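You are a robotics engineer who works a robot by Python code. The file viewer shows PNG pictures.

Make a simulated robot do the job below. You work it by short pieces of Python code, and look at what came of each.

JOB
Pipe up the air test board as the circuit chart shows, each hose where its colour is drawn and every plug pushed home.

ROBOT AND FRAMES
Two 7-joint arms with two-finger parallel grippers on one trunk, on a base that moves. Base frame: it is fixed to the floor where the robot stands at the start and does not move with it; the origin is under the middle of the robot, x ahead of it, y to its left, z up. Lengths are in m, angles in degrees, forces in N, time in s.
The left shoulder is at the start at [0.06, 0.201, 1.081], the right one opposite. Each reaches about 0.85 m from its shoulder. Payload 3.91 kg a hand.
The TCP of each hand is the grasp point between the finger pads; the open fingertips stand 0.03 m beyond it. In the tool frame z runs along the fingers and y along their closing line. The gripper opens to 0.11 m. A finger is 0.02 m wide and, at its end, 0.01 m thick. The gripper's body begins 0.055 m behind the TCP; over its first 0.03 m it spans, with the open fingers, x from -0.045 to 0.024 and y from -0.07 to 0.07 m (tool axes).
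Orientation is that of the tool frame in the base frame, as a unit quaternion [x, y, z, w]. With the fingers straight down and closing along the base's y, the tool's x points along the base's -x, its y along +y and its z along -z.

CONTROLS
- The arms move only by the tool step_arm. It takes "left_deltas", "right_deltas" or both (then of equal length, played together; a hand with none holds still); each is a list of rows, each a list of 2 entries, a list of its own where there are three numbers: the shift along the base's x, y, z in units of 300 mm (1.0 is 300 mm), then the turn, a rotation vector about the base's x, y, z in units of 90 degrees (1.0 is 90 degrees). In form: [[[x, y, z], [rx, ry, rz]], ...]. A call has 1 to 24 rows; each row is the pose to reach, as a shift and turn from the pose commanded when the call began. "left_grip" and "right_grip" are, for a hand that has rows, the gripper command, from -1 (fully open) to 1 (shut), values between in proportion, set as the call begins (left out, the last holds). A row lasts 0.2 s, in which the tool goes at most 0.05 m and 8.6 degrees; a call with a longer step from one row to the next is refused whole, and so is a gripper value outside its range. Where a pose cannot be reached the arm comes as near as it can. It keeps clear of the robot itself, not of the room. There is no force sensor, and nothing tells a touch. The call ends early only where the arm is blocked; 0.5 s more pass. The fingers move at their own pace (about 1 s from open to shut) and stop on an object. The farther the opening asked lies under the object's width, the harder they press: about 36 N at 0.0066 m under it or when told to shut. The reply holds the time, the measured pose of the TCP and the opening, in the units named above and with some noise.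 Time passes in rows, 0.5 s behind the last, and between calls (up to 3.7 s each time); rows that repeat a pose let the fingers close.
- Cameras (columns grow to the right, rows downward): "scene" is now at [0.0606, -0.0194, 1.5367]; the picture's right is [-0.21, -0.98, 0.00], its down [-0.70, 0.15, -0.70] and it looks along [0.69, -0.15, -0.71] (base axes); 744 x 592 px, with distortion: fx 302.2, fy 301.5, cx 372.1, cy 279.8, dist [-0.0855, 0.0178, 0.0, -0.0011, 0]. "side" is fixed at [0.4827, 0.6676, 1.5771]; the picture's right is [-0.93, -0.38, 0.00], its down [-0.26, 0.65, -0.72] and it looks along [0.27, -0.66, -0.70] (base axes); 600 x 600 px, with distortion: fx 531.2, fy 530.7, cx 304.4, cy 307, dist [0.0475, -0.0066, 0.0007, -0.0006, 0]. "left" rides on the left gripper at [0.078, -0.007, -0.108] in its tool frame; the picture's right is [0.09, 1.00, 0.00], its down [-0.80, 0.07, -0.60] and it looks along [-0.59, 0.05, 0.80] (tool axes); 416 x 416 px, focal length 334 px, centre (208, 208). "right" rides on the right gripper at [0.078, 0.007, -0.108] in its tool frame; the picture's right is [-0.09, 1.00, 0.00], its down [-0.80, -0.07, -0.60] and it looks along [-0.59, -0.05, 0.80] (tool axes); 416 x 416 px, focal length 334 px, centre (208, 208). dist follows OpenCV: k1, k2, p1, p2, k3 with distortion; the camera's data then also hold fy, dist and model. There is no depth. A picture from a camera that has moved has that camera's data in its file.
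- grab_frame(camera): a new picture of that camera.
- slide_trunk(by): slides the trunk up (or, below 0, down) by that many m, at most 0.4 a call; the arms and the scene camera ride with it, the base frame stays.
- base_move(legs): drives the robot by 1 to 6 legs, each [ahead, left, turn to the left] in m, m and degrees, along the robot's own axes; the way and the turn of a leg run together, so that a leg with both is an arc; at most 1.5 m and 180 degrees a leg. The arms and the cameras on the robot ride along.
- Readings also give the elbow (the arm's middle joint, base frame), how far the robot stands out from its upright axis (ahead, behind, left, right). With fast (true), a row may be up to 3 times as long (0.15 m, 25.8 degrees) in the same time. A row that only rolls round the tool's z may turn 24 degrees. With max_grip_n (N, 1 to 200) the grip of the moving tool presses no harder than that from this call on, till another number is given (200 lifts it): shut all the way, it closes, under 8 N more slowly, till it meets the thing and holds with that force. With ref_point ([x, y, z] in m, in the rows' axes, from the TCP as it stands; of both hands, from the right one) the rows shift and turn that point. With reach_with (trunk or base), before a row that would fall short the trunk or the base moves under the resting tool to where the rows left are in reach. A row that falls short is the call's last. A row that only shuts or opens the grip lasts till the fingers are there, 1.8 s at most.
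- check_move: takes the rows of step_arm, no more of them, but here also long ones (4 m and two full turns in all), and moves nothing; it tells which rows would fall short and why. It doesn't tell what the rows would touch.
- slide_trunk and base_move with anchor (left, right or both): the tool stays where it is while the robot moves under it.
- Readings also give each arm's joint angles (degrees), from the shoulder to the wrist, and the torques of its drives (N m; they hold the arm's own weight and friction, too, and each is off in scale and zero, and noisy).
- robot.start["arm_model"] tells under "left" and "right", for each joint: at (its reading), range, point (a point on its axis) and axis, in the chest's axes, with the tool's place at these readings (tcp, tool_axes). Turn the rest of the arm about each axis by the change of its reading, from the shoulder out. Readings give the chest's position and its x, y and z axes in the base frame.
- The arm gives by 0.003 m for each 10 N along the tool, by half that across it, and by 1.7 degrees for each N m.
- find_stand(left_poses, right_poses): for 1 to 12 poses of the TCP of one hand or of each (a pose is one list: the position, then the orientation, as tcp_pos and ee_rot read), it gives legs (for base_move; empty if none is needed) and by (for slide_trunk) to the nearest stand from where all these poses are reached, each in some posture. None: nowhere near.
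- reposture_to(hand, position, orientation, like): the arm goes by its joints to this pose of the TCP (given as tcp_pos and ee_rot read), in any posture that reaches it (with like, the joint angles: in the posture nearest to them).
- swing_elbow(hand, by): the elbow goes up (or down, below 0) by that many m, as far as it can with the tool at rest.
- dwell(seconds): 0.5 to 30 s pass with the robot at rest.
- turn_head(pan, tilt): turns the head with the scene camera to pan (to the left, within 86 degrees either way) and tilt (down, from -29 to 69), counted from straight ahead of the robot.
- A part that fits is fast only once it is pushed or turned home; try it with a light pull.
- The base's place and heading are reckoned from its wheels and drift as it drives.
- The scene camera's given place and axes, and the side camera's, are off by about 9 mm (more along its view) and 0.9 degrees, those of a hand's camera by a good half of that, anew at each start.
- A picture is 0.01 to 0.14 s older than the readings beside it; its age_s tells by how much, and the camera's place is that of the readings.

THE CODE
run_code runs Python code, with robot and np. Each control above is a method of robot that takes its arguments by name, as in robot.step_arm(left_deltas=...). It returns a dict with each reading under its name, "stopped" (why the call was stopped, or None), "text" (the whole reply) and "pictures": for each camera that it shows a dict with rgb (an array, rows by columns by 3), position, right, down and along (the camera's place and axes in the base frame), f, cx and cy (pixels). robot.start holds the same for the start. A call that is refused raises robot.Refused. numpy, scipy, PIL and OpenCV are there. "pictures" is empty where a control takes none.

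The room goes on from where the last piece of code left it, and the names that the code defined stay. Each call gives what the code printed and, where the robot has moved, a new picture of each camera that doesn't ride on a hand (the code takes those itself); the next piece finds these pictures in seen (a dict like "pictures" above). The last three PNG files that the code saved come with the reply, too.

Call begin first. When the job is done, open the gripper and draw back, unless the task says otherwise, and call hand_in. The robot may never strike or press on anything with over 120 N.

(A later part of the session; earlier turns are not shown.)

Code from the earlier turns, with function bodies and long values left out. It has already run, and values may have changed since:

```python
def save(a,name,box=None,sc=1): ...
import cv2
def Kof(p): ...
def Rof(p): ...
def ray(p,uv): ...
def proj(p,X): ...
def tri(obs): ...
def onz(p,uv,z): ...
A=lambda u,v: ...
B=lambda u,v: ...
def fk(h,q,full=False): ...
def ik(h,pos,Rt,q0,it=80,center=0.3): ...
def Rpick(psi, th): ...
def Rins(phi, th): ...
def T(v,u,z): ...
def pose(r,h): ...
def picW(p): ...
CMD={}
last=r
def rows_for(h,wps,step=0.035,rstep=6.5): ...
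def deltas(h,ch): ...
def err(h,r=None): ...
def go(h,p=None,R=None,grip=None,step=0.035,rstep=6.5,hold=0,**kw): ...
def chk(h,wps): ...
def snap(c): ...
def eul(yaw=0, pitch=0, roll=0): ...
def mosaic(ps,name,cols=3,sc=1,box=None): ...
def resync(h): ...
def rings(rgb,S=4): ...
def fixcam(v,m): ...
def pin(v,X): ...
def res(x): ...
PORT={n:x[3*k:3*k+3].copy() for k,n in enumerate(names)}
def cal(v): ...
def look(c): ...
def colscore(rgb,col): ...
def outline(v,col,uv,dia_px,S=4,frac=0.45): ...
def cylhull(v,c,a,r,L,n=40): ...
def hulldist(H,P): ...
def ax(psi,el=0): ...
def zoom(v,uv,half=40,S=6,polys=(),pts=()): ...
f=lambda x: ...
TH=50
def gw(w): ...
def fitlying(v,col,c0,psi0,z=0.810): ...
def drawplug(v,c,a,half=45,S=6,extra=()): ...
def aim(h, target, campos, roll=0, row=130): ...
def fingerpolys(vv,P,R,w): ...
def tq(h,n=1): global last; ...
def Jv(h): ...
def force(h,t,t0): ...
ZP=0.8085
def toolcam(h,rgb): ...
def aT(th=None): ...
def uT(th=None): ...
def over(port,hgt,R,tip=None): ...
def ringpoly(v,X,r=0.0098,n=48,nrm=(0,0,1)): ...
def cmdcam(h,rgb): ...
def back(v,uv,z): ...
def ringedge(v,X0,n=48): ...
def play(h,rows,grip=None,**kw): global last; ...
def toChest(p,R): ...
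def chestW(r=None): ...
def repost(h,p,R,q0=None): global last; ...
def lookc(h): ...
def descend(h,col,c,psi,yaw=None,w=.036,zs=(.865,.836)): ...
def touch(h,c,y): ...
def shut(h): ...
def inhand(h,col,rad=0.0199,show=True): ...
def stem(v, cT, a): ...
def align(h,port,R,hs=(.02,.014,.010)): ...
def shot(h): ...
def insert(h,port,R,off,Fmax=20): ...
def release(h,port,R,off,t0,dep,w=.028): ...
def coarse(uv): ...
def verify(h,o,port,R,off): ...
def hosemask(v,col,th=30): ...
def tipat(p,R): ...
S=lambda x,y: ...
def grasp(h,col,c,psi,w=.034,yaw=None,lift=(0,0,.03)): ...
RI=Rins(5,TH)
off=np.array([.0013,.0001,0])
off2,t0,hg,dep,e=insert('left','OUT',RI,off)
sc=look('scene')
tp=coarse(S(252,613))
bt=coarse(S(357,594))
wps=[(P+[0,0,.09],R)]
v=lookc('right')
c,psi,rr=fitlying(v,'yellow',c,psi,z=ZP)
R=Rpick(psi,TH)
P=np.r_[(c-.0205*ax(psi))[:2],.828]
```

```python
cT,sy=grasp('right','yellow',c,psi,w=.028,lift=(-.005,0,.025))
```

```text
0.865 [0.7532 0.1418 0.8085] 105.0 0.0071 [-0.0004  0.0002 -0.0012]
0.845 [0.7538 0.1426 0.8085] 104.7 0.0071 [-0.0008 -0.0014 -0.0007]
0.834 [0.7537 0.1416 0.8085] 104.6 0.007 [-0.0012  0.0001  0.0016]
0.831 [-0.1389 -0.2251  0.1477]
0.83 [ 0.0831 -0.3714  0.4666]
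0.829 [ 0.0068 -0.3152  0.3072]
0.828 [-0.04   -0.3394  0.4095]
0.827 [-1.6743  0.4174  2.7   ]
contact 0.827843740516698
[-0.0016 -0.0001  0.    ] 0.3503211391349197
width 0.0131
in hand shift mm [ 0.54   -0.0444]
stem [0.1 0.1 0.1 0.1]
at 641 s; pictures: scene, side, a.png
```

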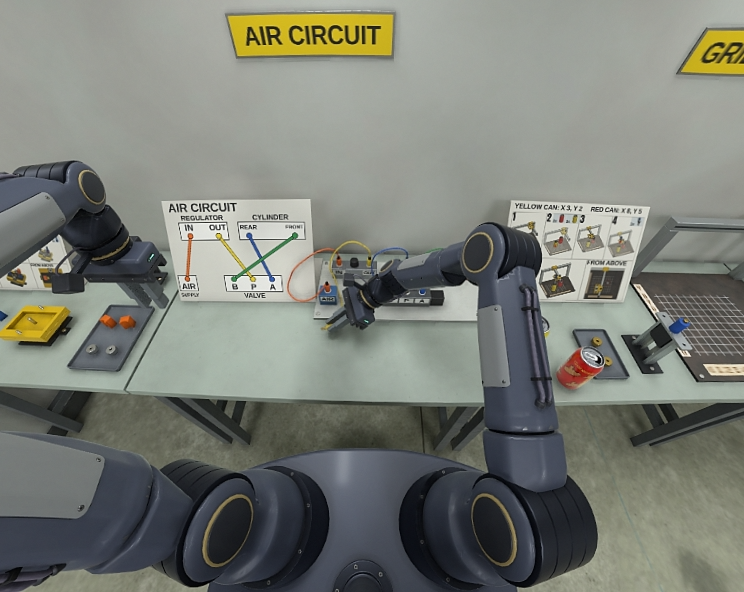

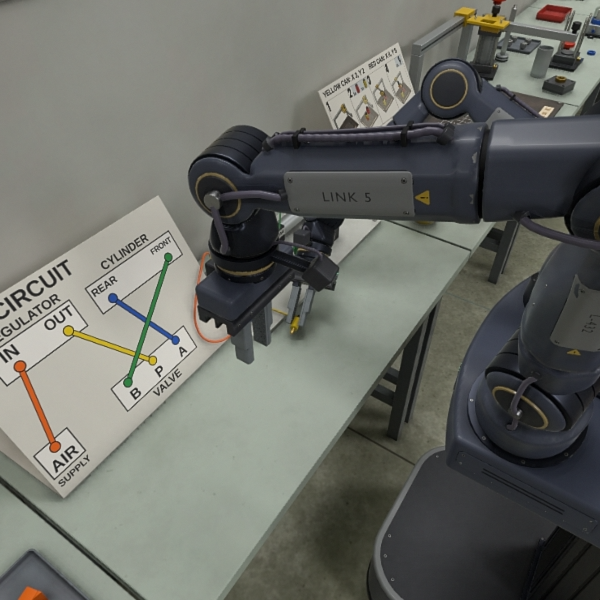

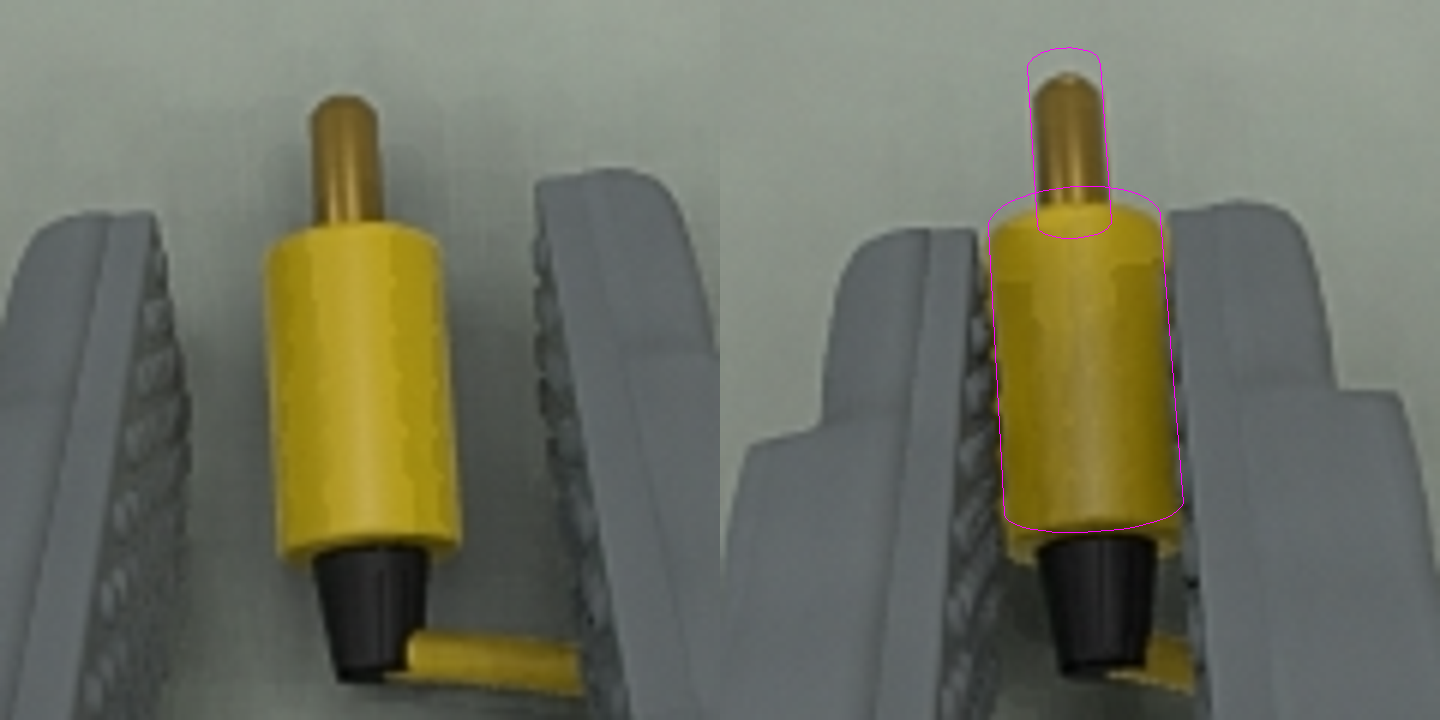

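```python
cT=(0.0195-.0011)*aT()-.0204*uT();tipT=cT+aT()*.026
RI=Rins(0,TH);R0=CMD['right'][1]
wps=[(np.array([.73,.10,.93]),R0),(np.array([.77,.0,.98]),RI),(over('P',.06,RI),RI),(over('P',-.025,RI),RI)]
print(chk('right',wps))
go('right',*wps[0],step=.02);go('right',*wps[1],step=.015,rstep=5,hold=1);print(last['right_joint angles'])
go('left',*aim('left',[.88,-.06,.88],np.array([.66,.36,1.06]),row=110),grip=-1,hold=1)
ims=[look('left')['rgb'][280::-1,::-1],look('right')['rgb'][280::-1,::-1]]
go('right',*wps[2],step=.012,hold=1);print(last['right_joint angles']);ims+=[look('left')['rgb'][280::-1,::-1],look('right')['rgb'][280::-1,::-1]]
mosaic(ims,'b.png',2,2)
```

```text
every row is in reach
[-64.6, 49.8, -48.4, 111.8, -27.7, 4.3, 56.8]
[-44.7, 48.0, -41.1, 104.9, -32.7, 1.4, 48.7]
at 653 s; pictures: scene, side, b.png
```

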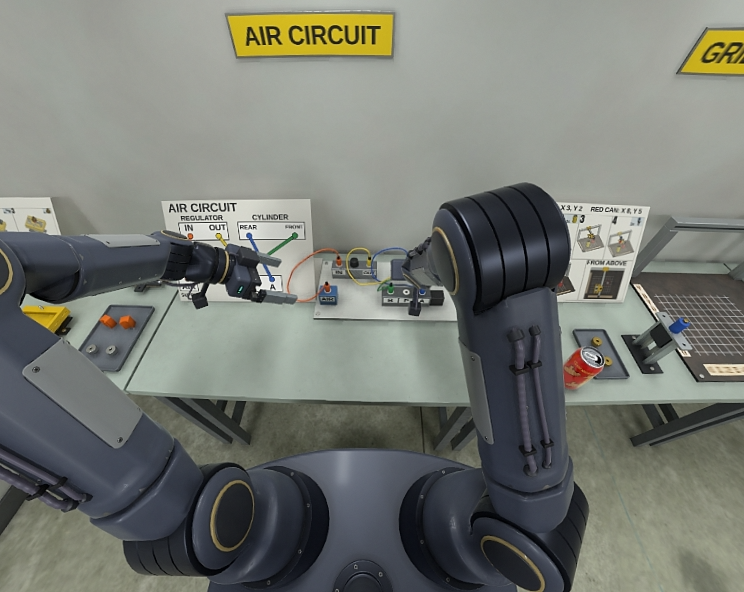

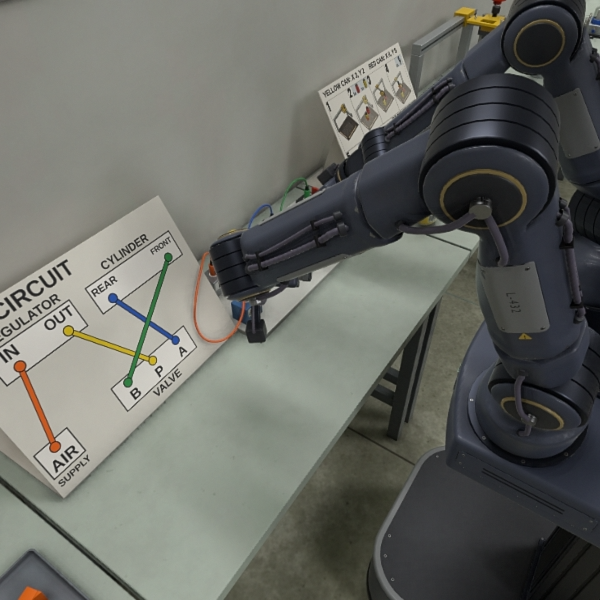

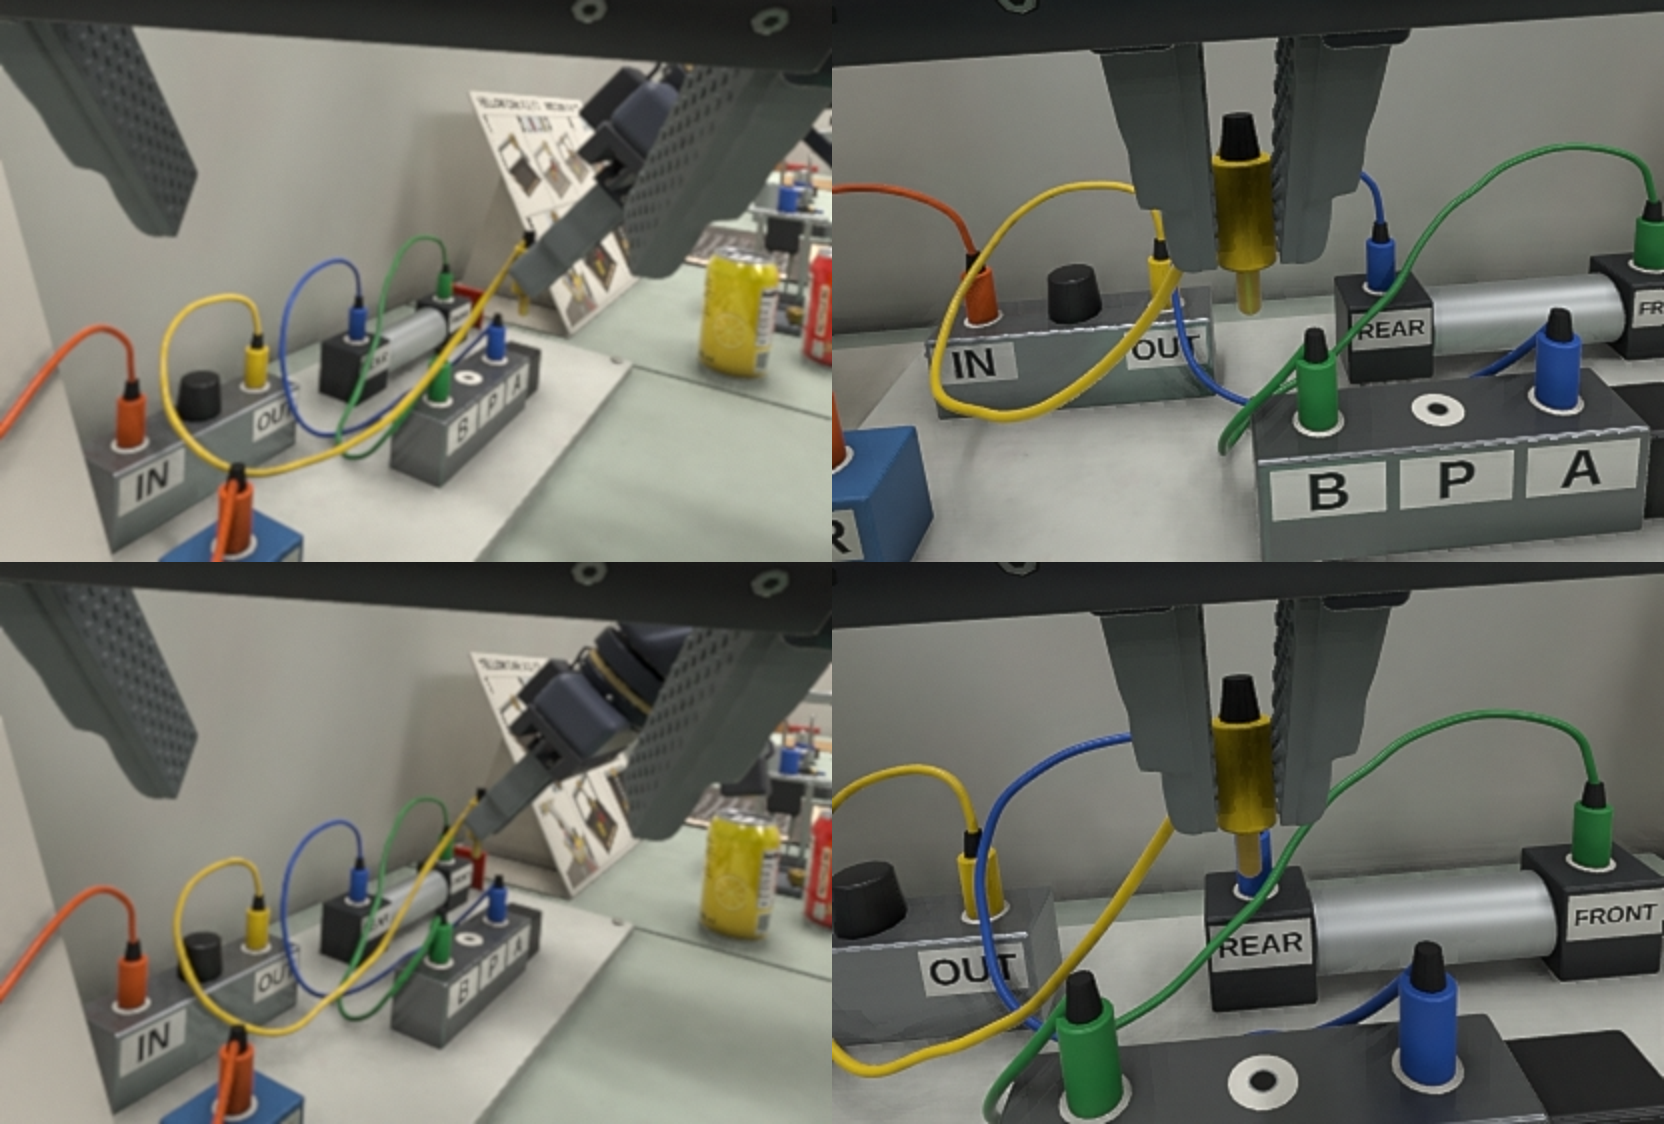

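```python
off=align('right','P',RI)
verify('right','left','P',RI,off)
```

```text
0.02 plane [0.4617 0.8481 0.    ] size [ 1.1702  0.8238 -0.46  ] 48 err [-0.7601 -0.5255  0.135 ]
0.014 plane [-1.2927  0.9189  0.    ] size [ 0.7058  0.8507 -1.2327] 48 err [ 0.2378 -0.9427  0.335 ]
0.01 plane [-1.5114  0.288   0.    ] size [ 1.4864  0.173  -1.7718] 48 err [-0.3019  0.7861  0.235 ]
off [0.5837 0.836  0.    ]
at 655 s; pictures: scene, side, a.png, b.png
```

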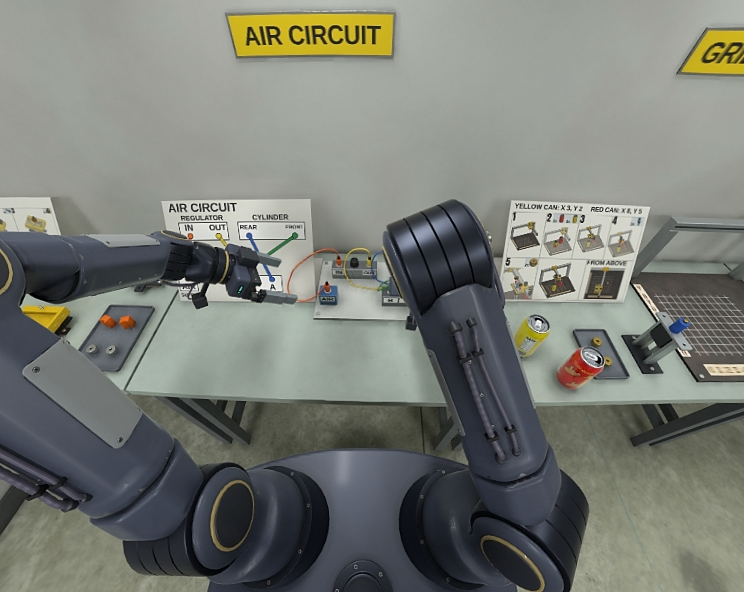

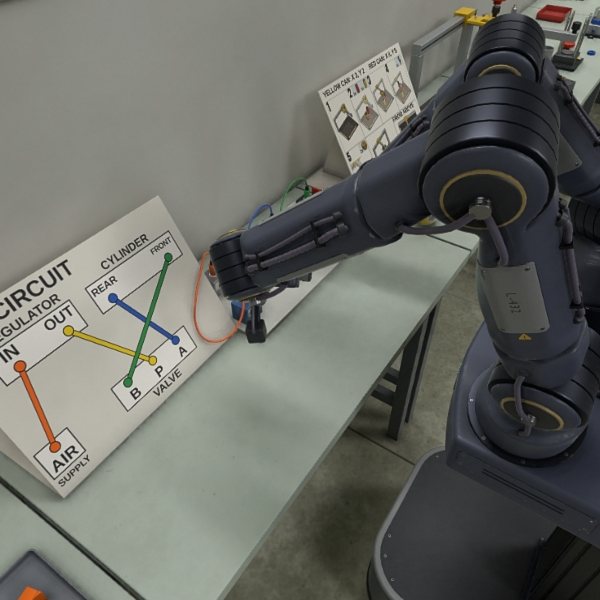

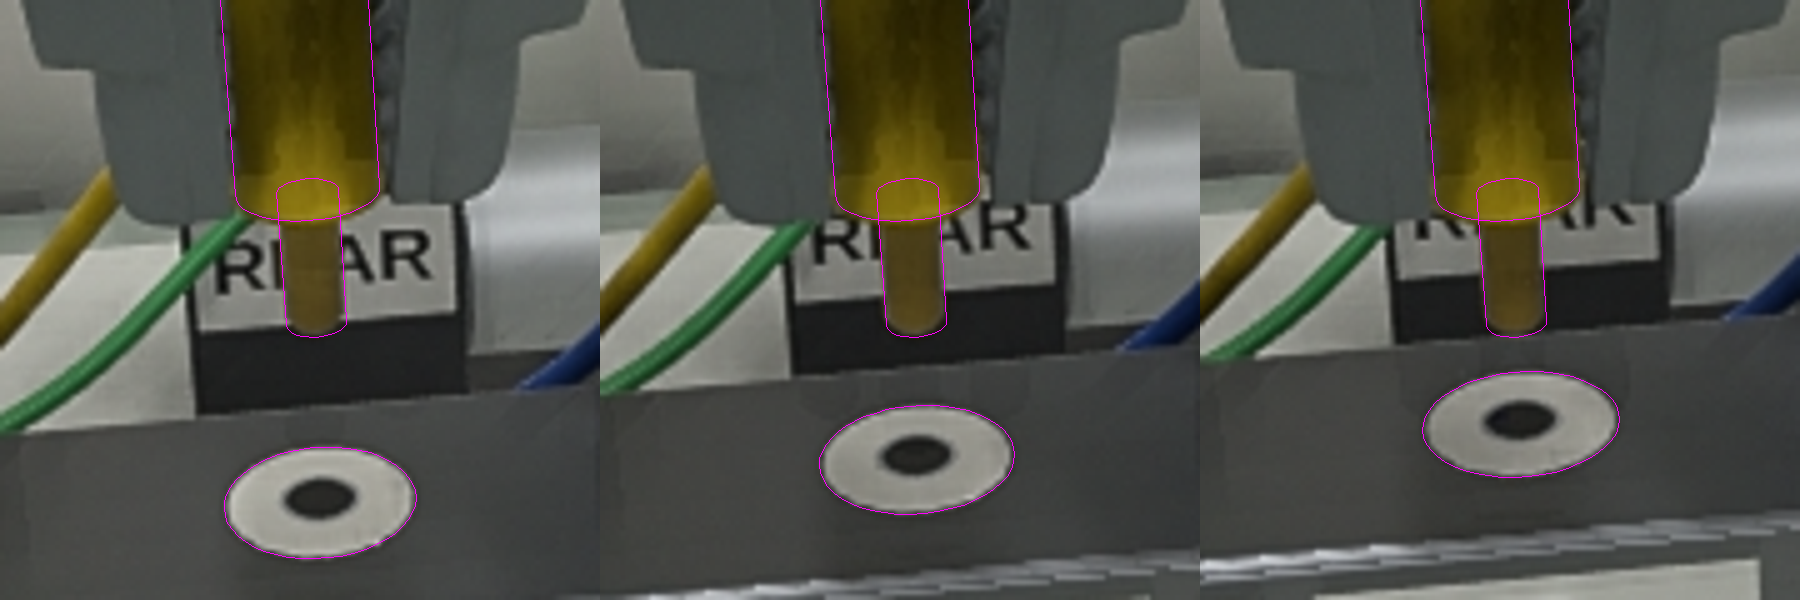

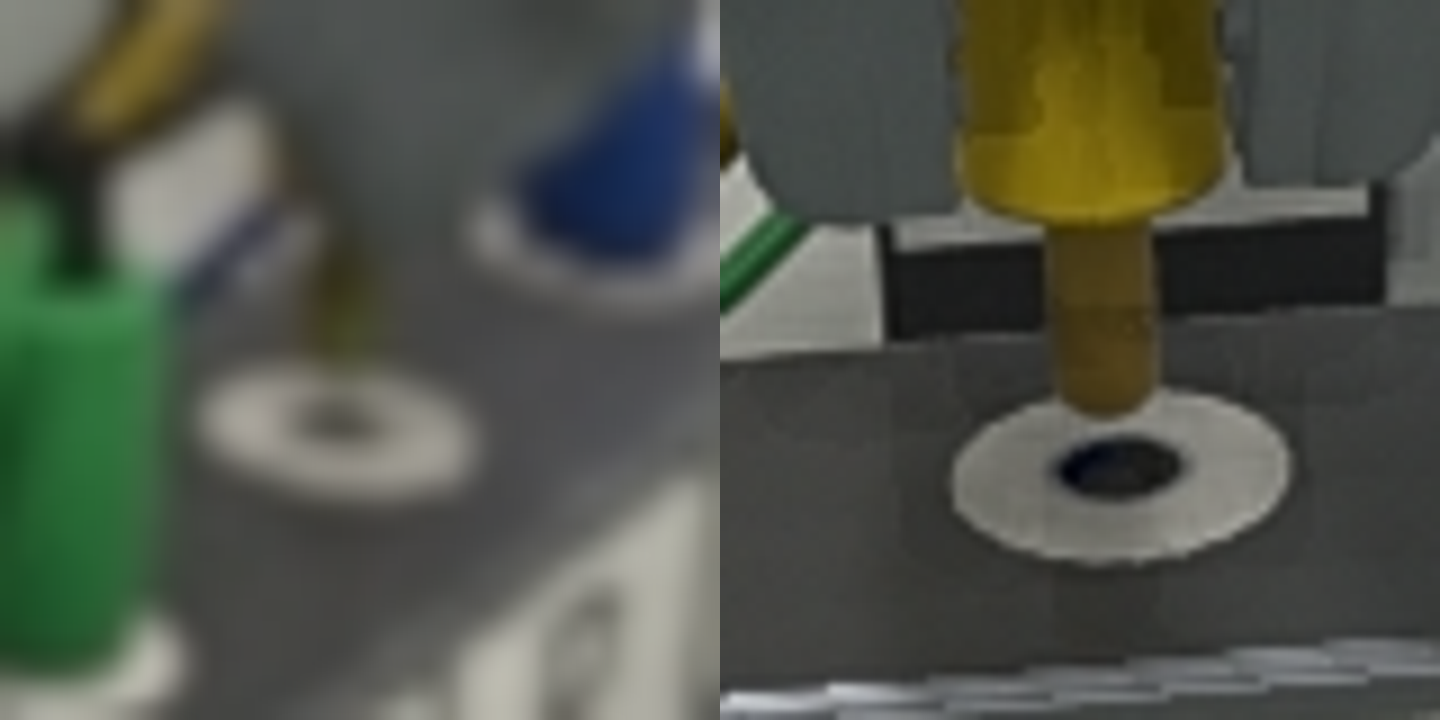

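```python
off=np.array([.0004,.0004,0])
off2,t0,hg,dep,e=insert('right','P',RI,off,Fmax=14.5)
```

```text
0.0 off [0.4 0.4] depth 0.1 F [ 0.4 -0.2 -0.3]
-2.0 off [0.4 0.4] depth 1.6 F [ 0.6  0.1 -0.4]
-4.0 off [0.4 0.4] depth 2.7 F [-0.5  0.2  2.6]
-6.0 off [0.4 0.4] depth 5.0 F [ 1.  -0.7  3.2]
-8.0 off [0.6 0.3] depth 7.5 F [ 0.1 -0.8  3.6]
-10.0 off [0.6 0.3] depth 8.1 F [ 0.8 -0.9  4.9]
-12.0 off [0.7 0.1] depth 9.5 F [ 0.6 -1.2  7.4]
-14.0 off [ 0.8 -0.1] depth 11.0 F [-2.5 -1.5 11.1]
-16.0 off [ 0.4 -0.3] depth 13.2 F [-0.9 -0.1  9.7]
-18.0 off [ 0.2 -0.3] depth 14.3 F [ 0.3 -1.2  8.5]
-20.0 off [ 0.3 -0.5] depth 14.5 F [-0.9 -0.3 12.9]
-22.0 off [ 0.2 -0.5] depth 14.7 F [-1.8 -0.2 18.3]
at 670 s; pictures: scene, side, a.png
```

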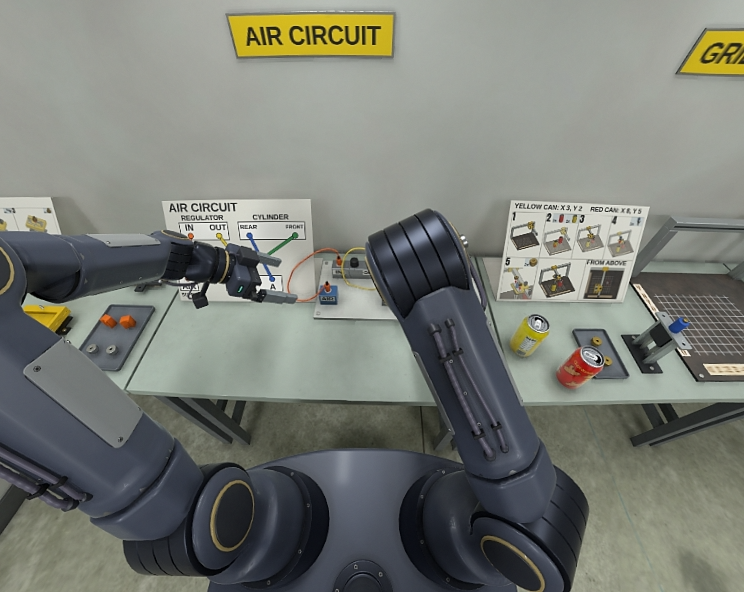

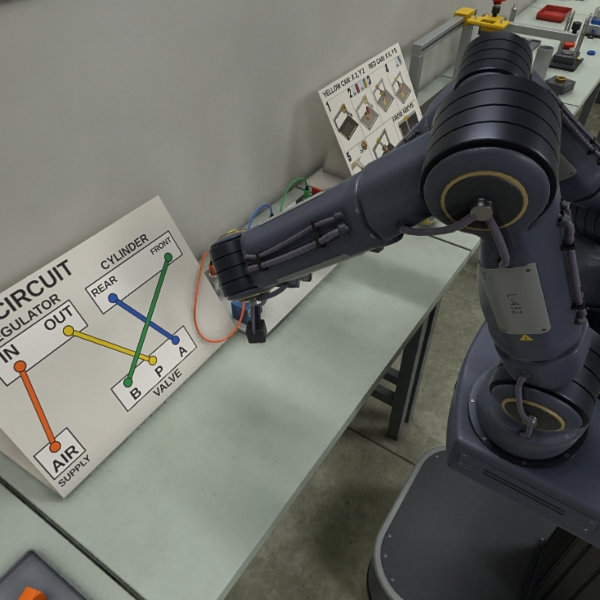

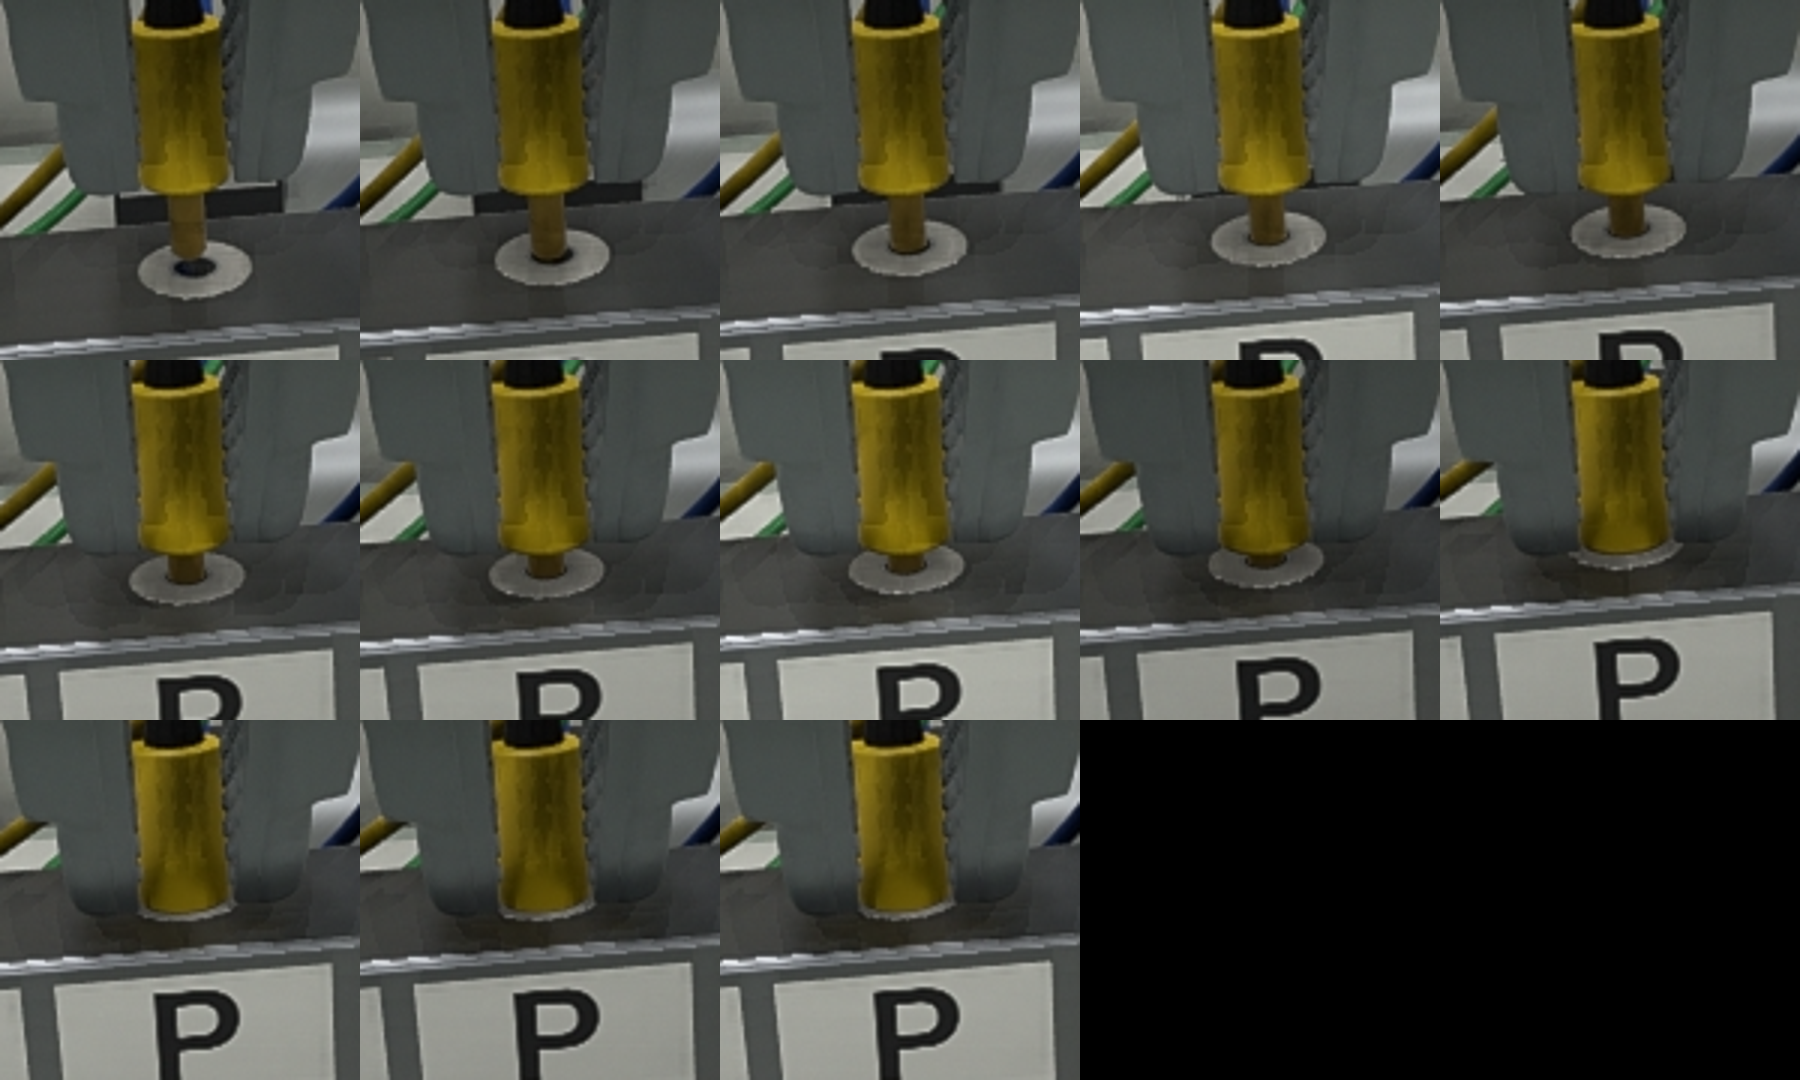

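```python
o=np.array([.0005,0,0]);ims=[]
go('right',over('P',dep,RI)+o,RI,hold=1);go('right',grip=gw(.022),hold=4);ims.append(shot('right'))
go('right',over('P',dep+.003,RI)+o+[.0015,0,0],RI,hold=1);t0=tq('right',2);ims.append(shot('right'));shut('right')
tipT=tipT+aT()*.003-uT()*(-.0015)
for hg in np.arange(dep,dep-.0141,-.002):
    go('right',over('P',hg,RI)+o+[(hg-dep)*.1,0,0],RI,hold=1);F=force('right',tq('right',2),t0);e=err('right')[0];print(round(hg*1000,1),'depth',round(-(hg+e[2])*1000,1),F.round(1));ims.append(shot('right'))
    if F[2]>19: break
dep=hg+e[2];mosaic(ims,'c.png',5)
release('right','P',RI,o,t0,dep,w=.023)
```

```text
width 0.0132
-14.7 depth 15.4 [ 0.1 -1.3 -0.1]
-16.7 depth 15.4 [-0.1 -0.7  2.6]
-18.7 depth 15.5 [-1.6 -1.1  8. ]
-20.7 depth 15.6 [-2.2 -1.7 12.1]
-22.7 depth 15.6 [-2.4 -2.2 16. ]
-24.7 depth 15.8 [-0.2 -2.7 19.4]
pull -18.8 depth 15.5 [-3.6 -0.8  8.5]
pull -14.8 depth 15.4 [ 0.3  0.7 -2.1]
pull -13.3 depth 15.2 [ 0.9  2.7 -7.3]
0.0233 [ 0.3  0.1 -0.6]
at 692 s; pictures: scene, side, c.png, a.png, b.png
```

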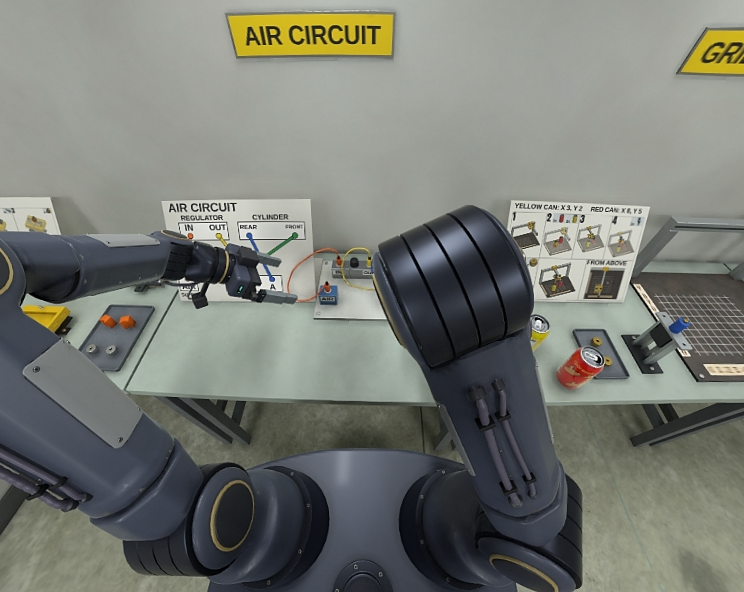

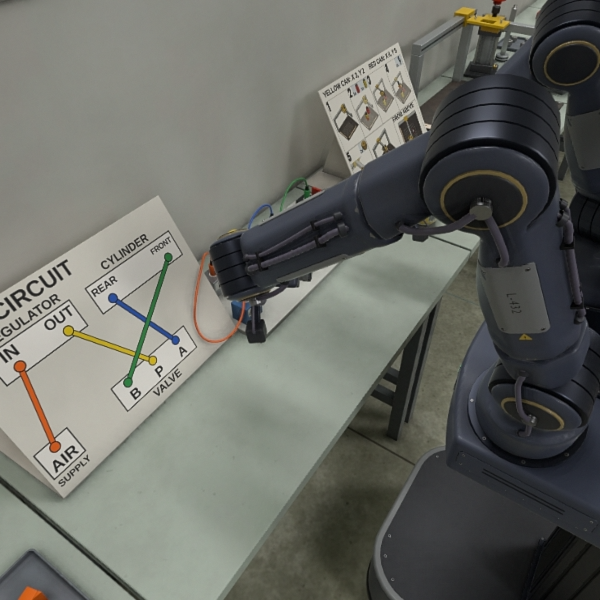

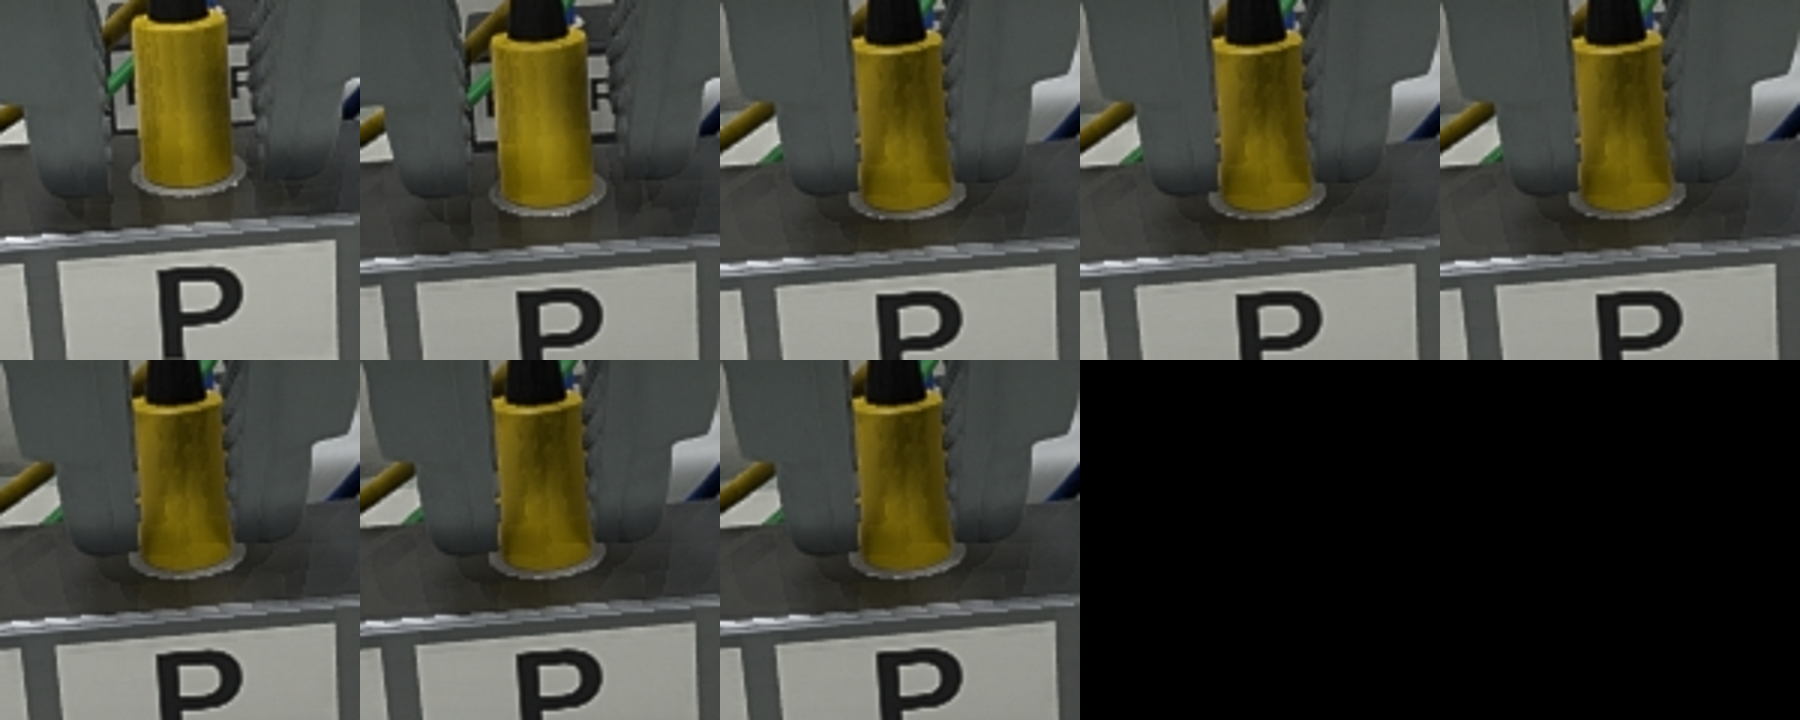

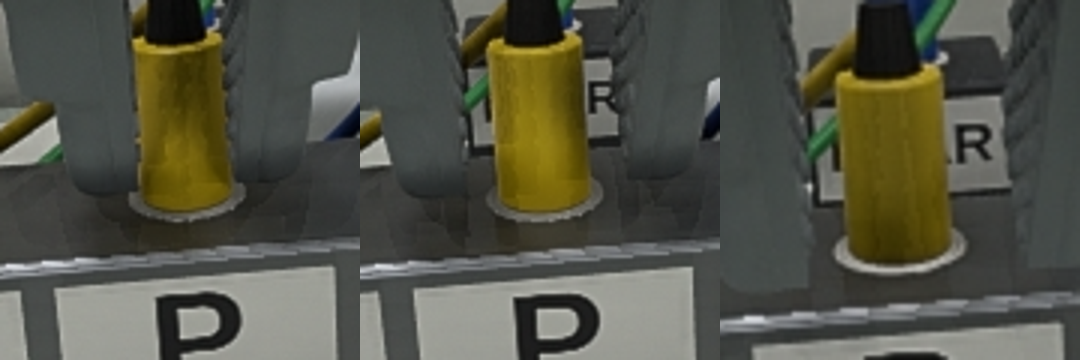

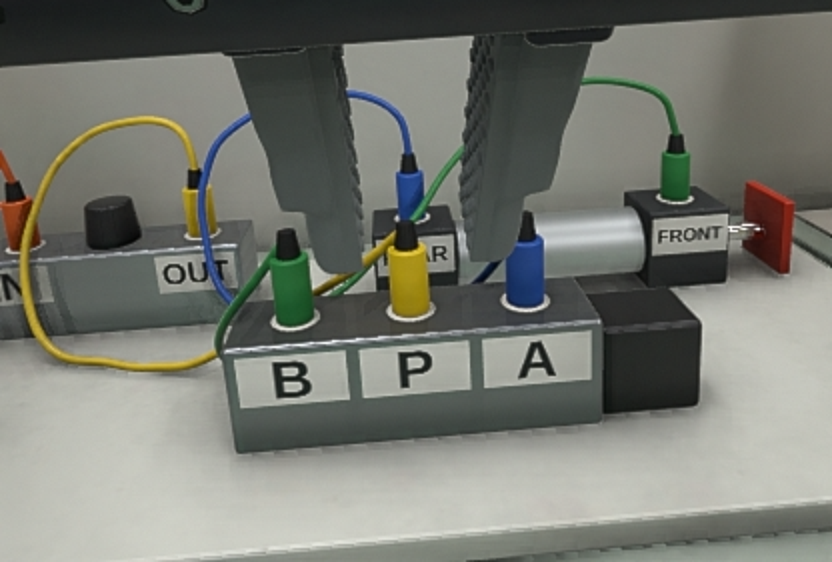

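```python
go('left',[.62,.42,1.12],eul(0,0),grip=-1)
go('right',CMD['right'][0]+[-.02,0,.01],grip=-1,hold=3)
FV=[]
for u in (-.15,-.04,.10):
    p,R=aim('right',[.9,u,.868],np.array([.64,u,.915]),row=115);print(p,chk('right',[(p,R)]))
    go('right',p,R,step=.02,hold=2);FV.append(look('right'));print(last['right_joint angles'])
ims=[]
for n,k in (('AIR',2),('IN',2),('OUT',2),('REAR',0),('FRONT',0),('B',1),('P',1),('A',0)):
    v=FV[k];X=PORT[n];d=np.linalg.norm(X-v['position']);hf=int(.028*334/d)
    im=zoom(v,pin(v,X+[0,0,.012]),hf,10)[::-1,::-1];ims.append(cv2.resize(im,(450,450),interpolation=cv2.INTER_AREA))
mosaic(ims,'a.png',4)
mosaic([v['rgb'][260::-1,::-1] for v in FV[::-1]],'b.png',3,1.5)
```

```text
[ 0.7749 -0.156   0.9247] every row is in reach
[-48.7, 68.6, -63.5, 127.5, -15.4, -51.9, 45.1]
[ 0.7749 -0.046   0.9247] every row is in reach
[-65.9, 74.3, -58.6, 123.2, -0.3, -36.2, 47.4]
[0.7749 0.094  0.9247] every row is in reach
[-82.2, 84.1, -57.6, 107.7, 16.8, -12.0, 47.7]
at 701 s; pictures: scene, side, a.png, b.png
```

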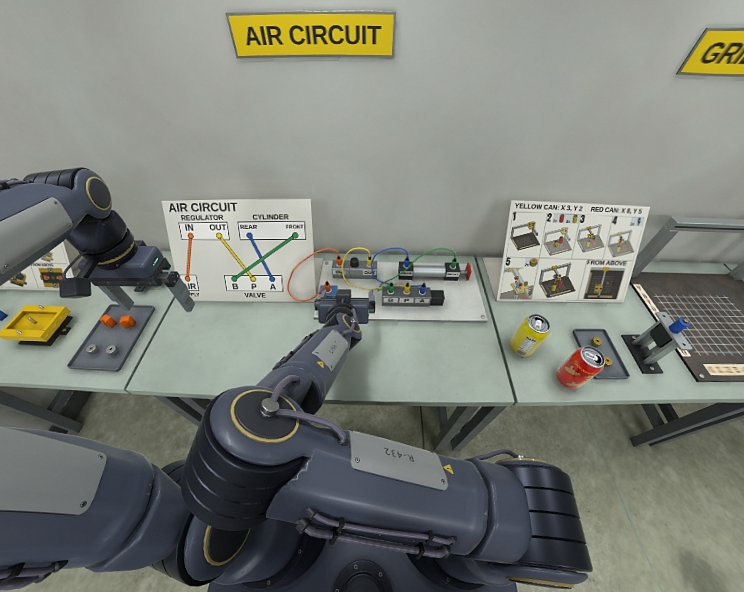

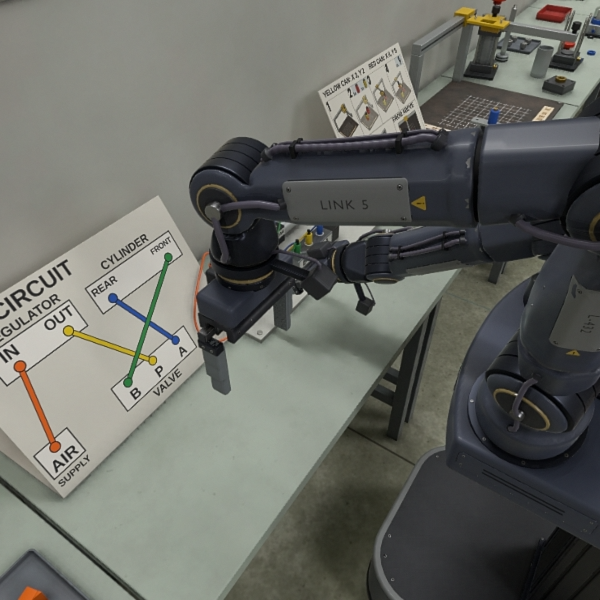

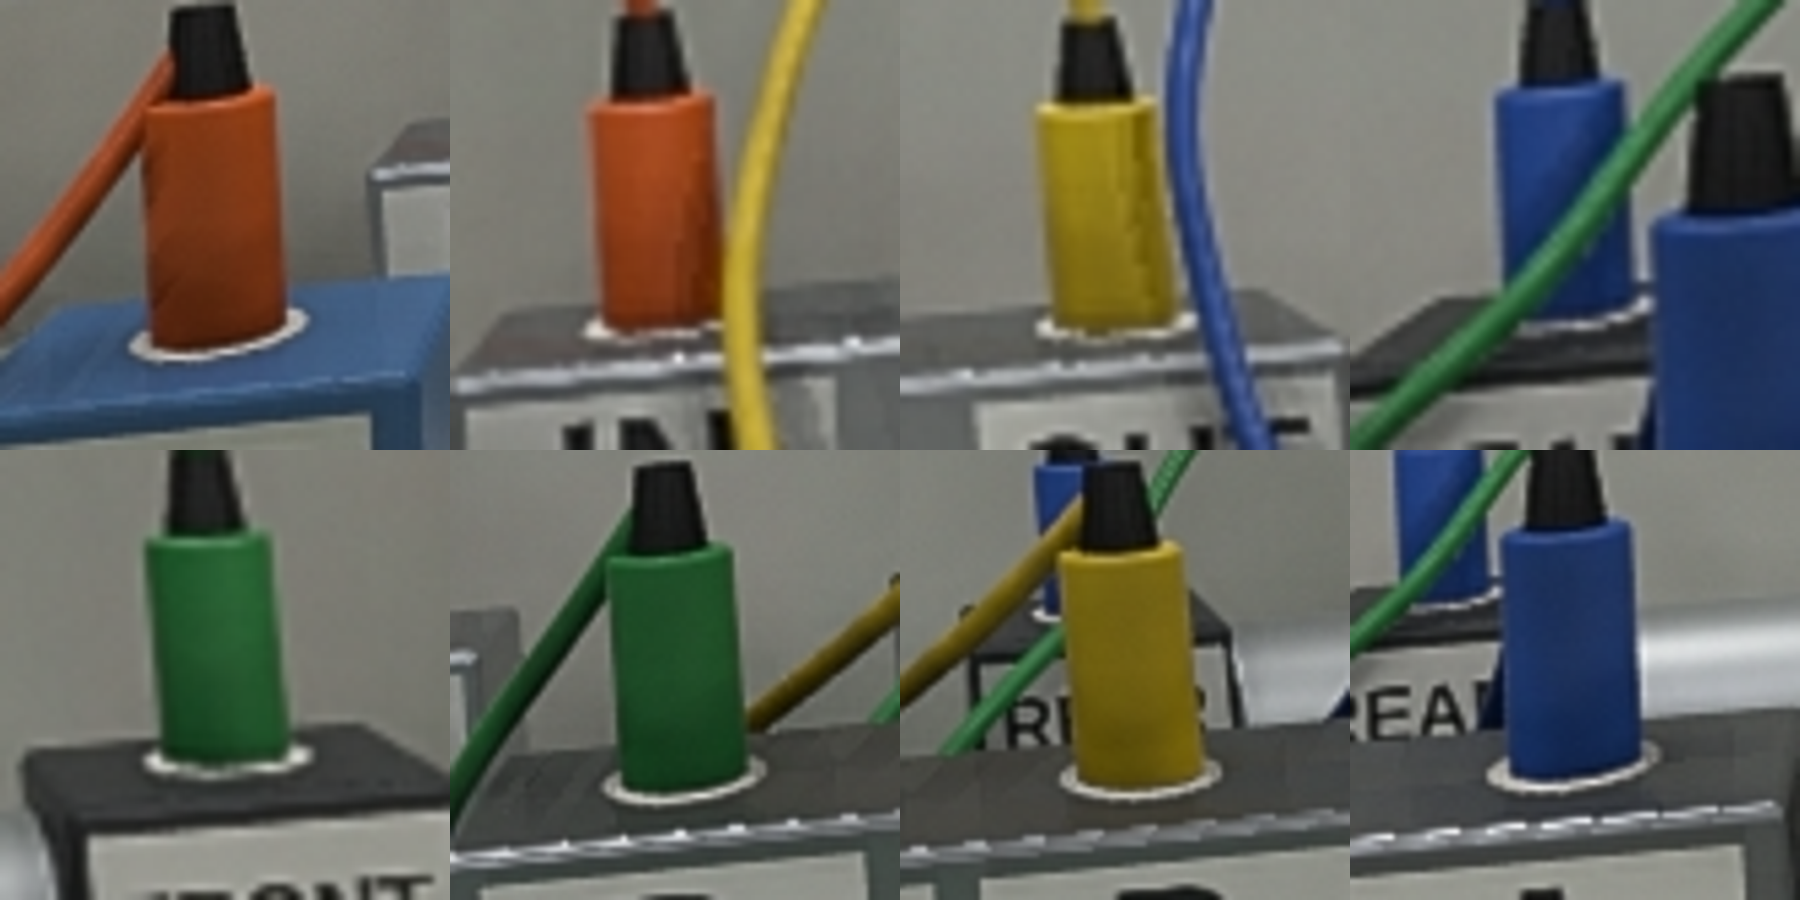

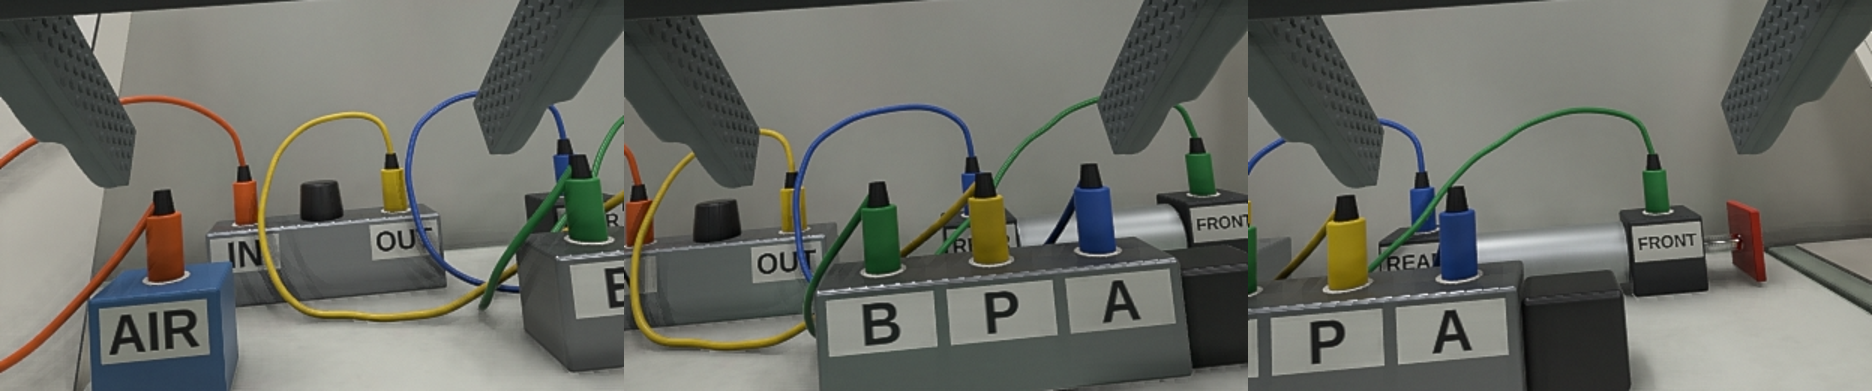

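```python
go('right',[.76,-.05,1.02],eul(0,35),step=.025);go('right',[.68,-.20,1.10],eul(0,0))
repost('right',[.60,-.30,1.14],eul(0,0))
last=robot.dwell(seconds=3)
sc=look('scene');save(sc['rgb'],'a.png',(150,185,510,335),5)
print(last['left_grip_width'],last['right_grip_width'],last['stopped'])
```

```text
right like [  9.  -3.   1. 101. -20.  80.  -5.] 0.0 got [5.8, -3.7, -2.0, 101.5, -20.2, 80.0, -4.8] None (array([-0.0003, -0.0001, -0.0014]), array([ 0.1251, -0.1031,  0.0922]))
0.11 0.1101 None
at 711 s; pictures: scene, side, a.png
```

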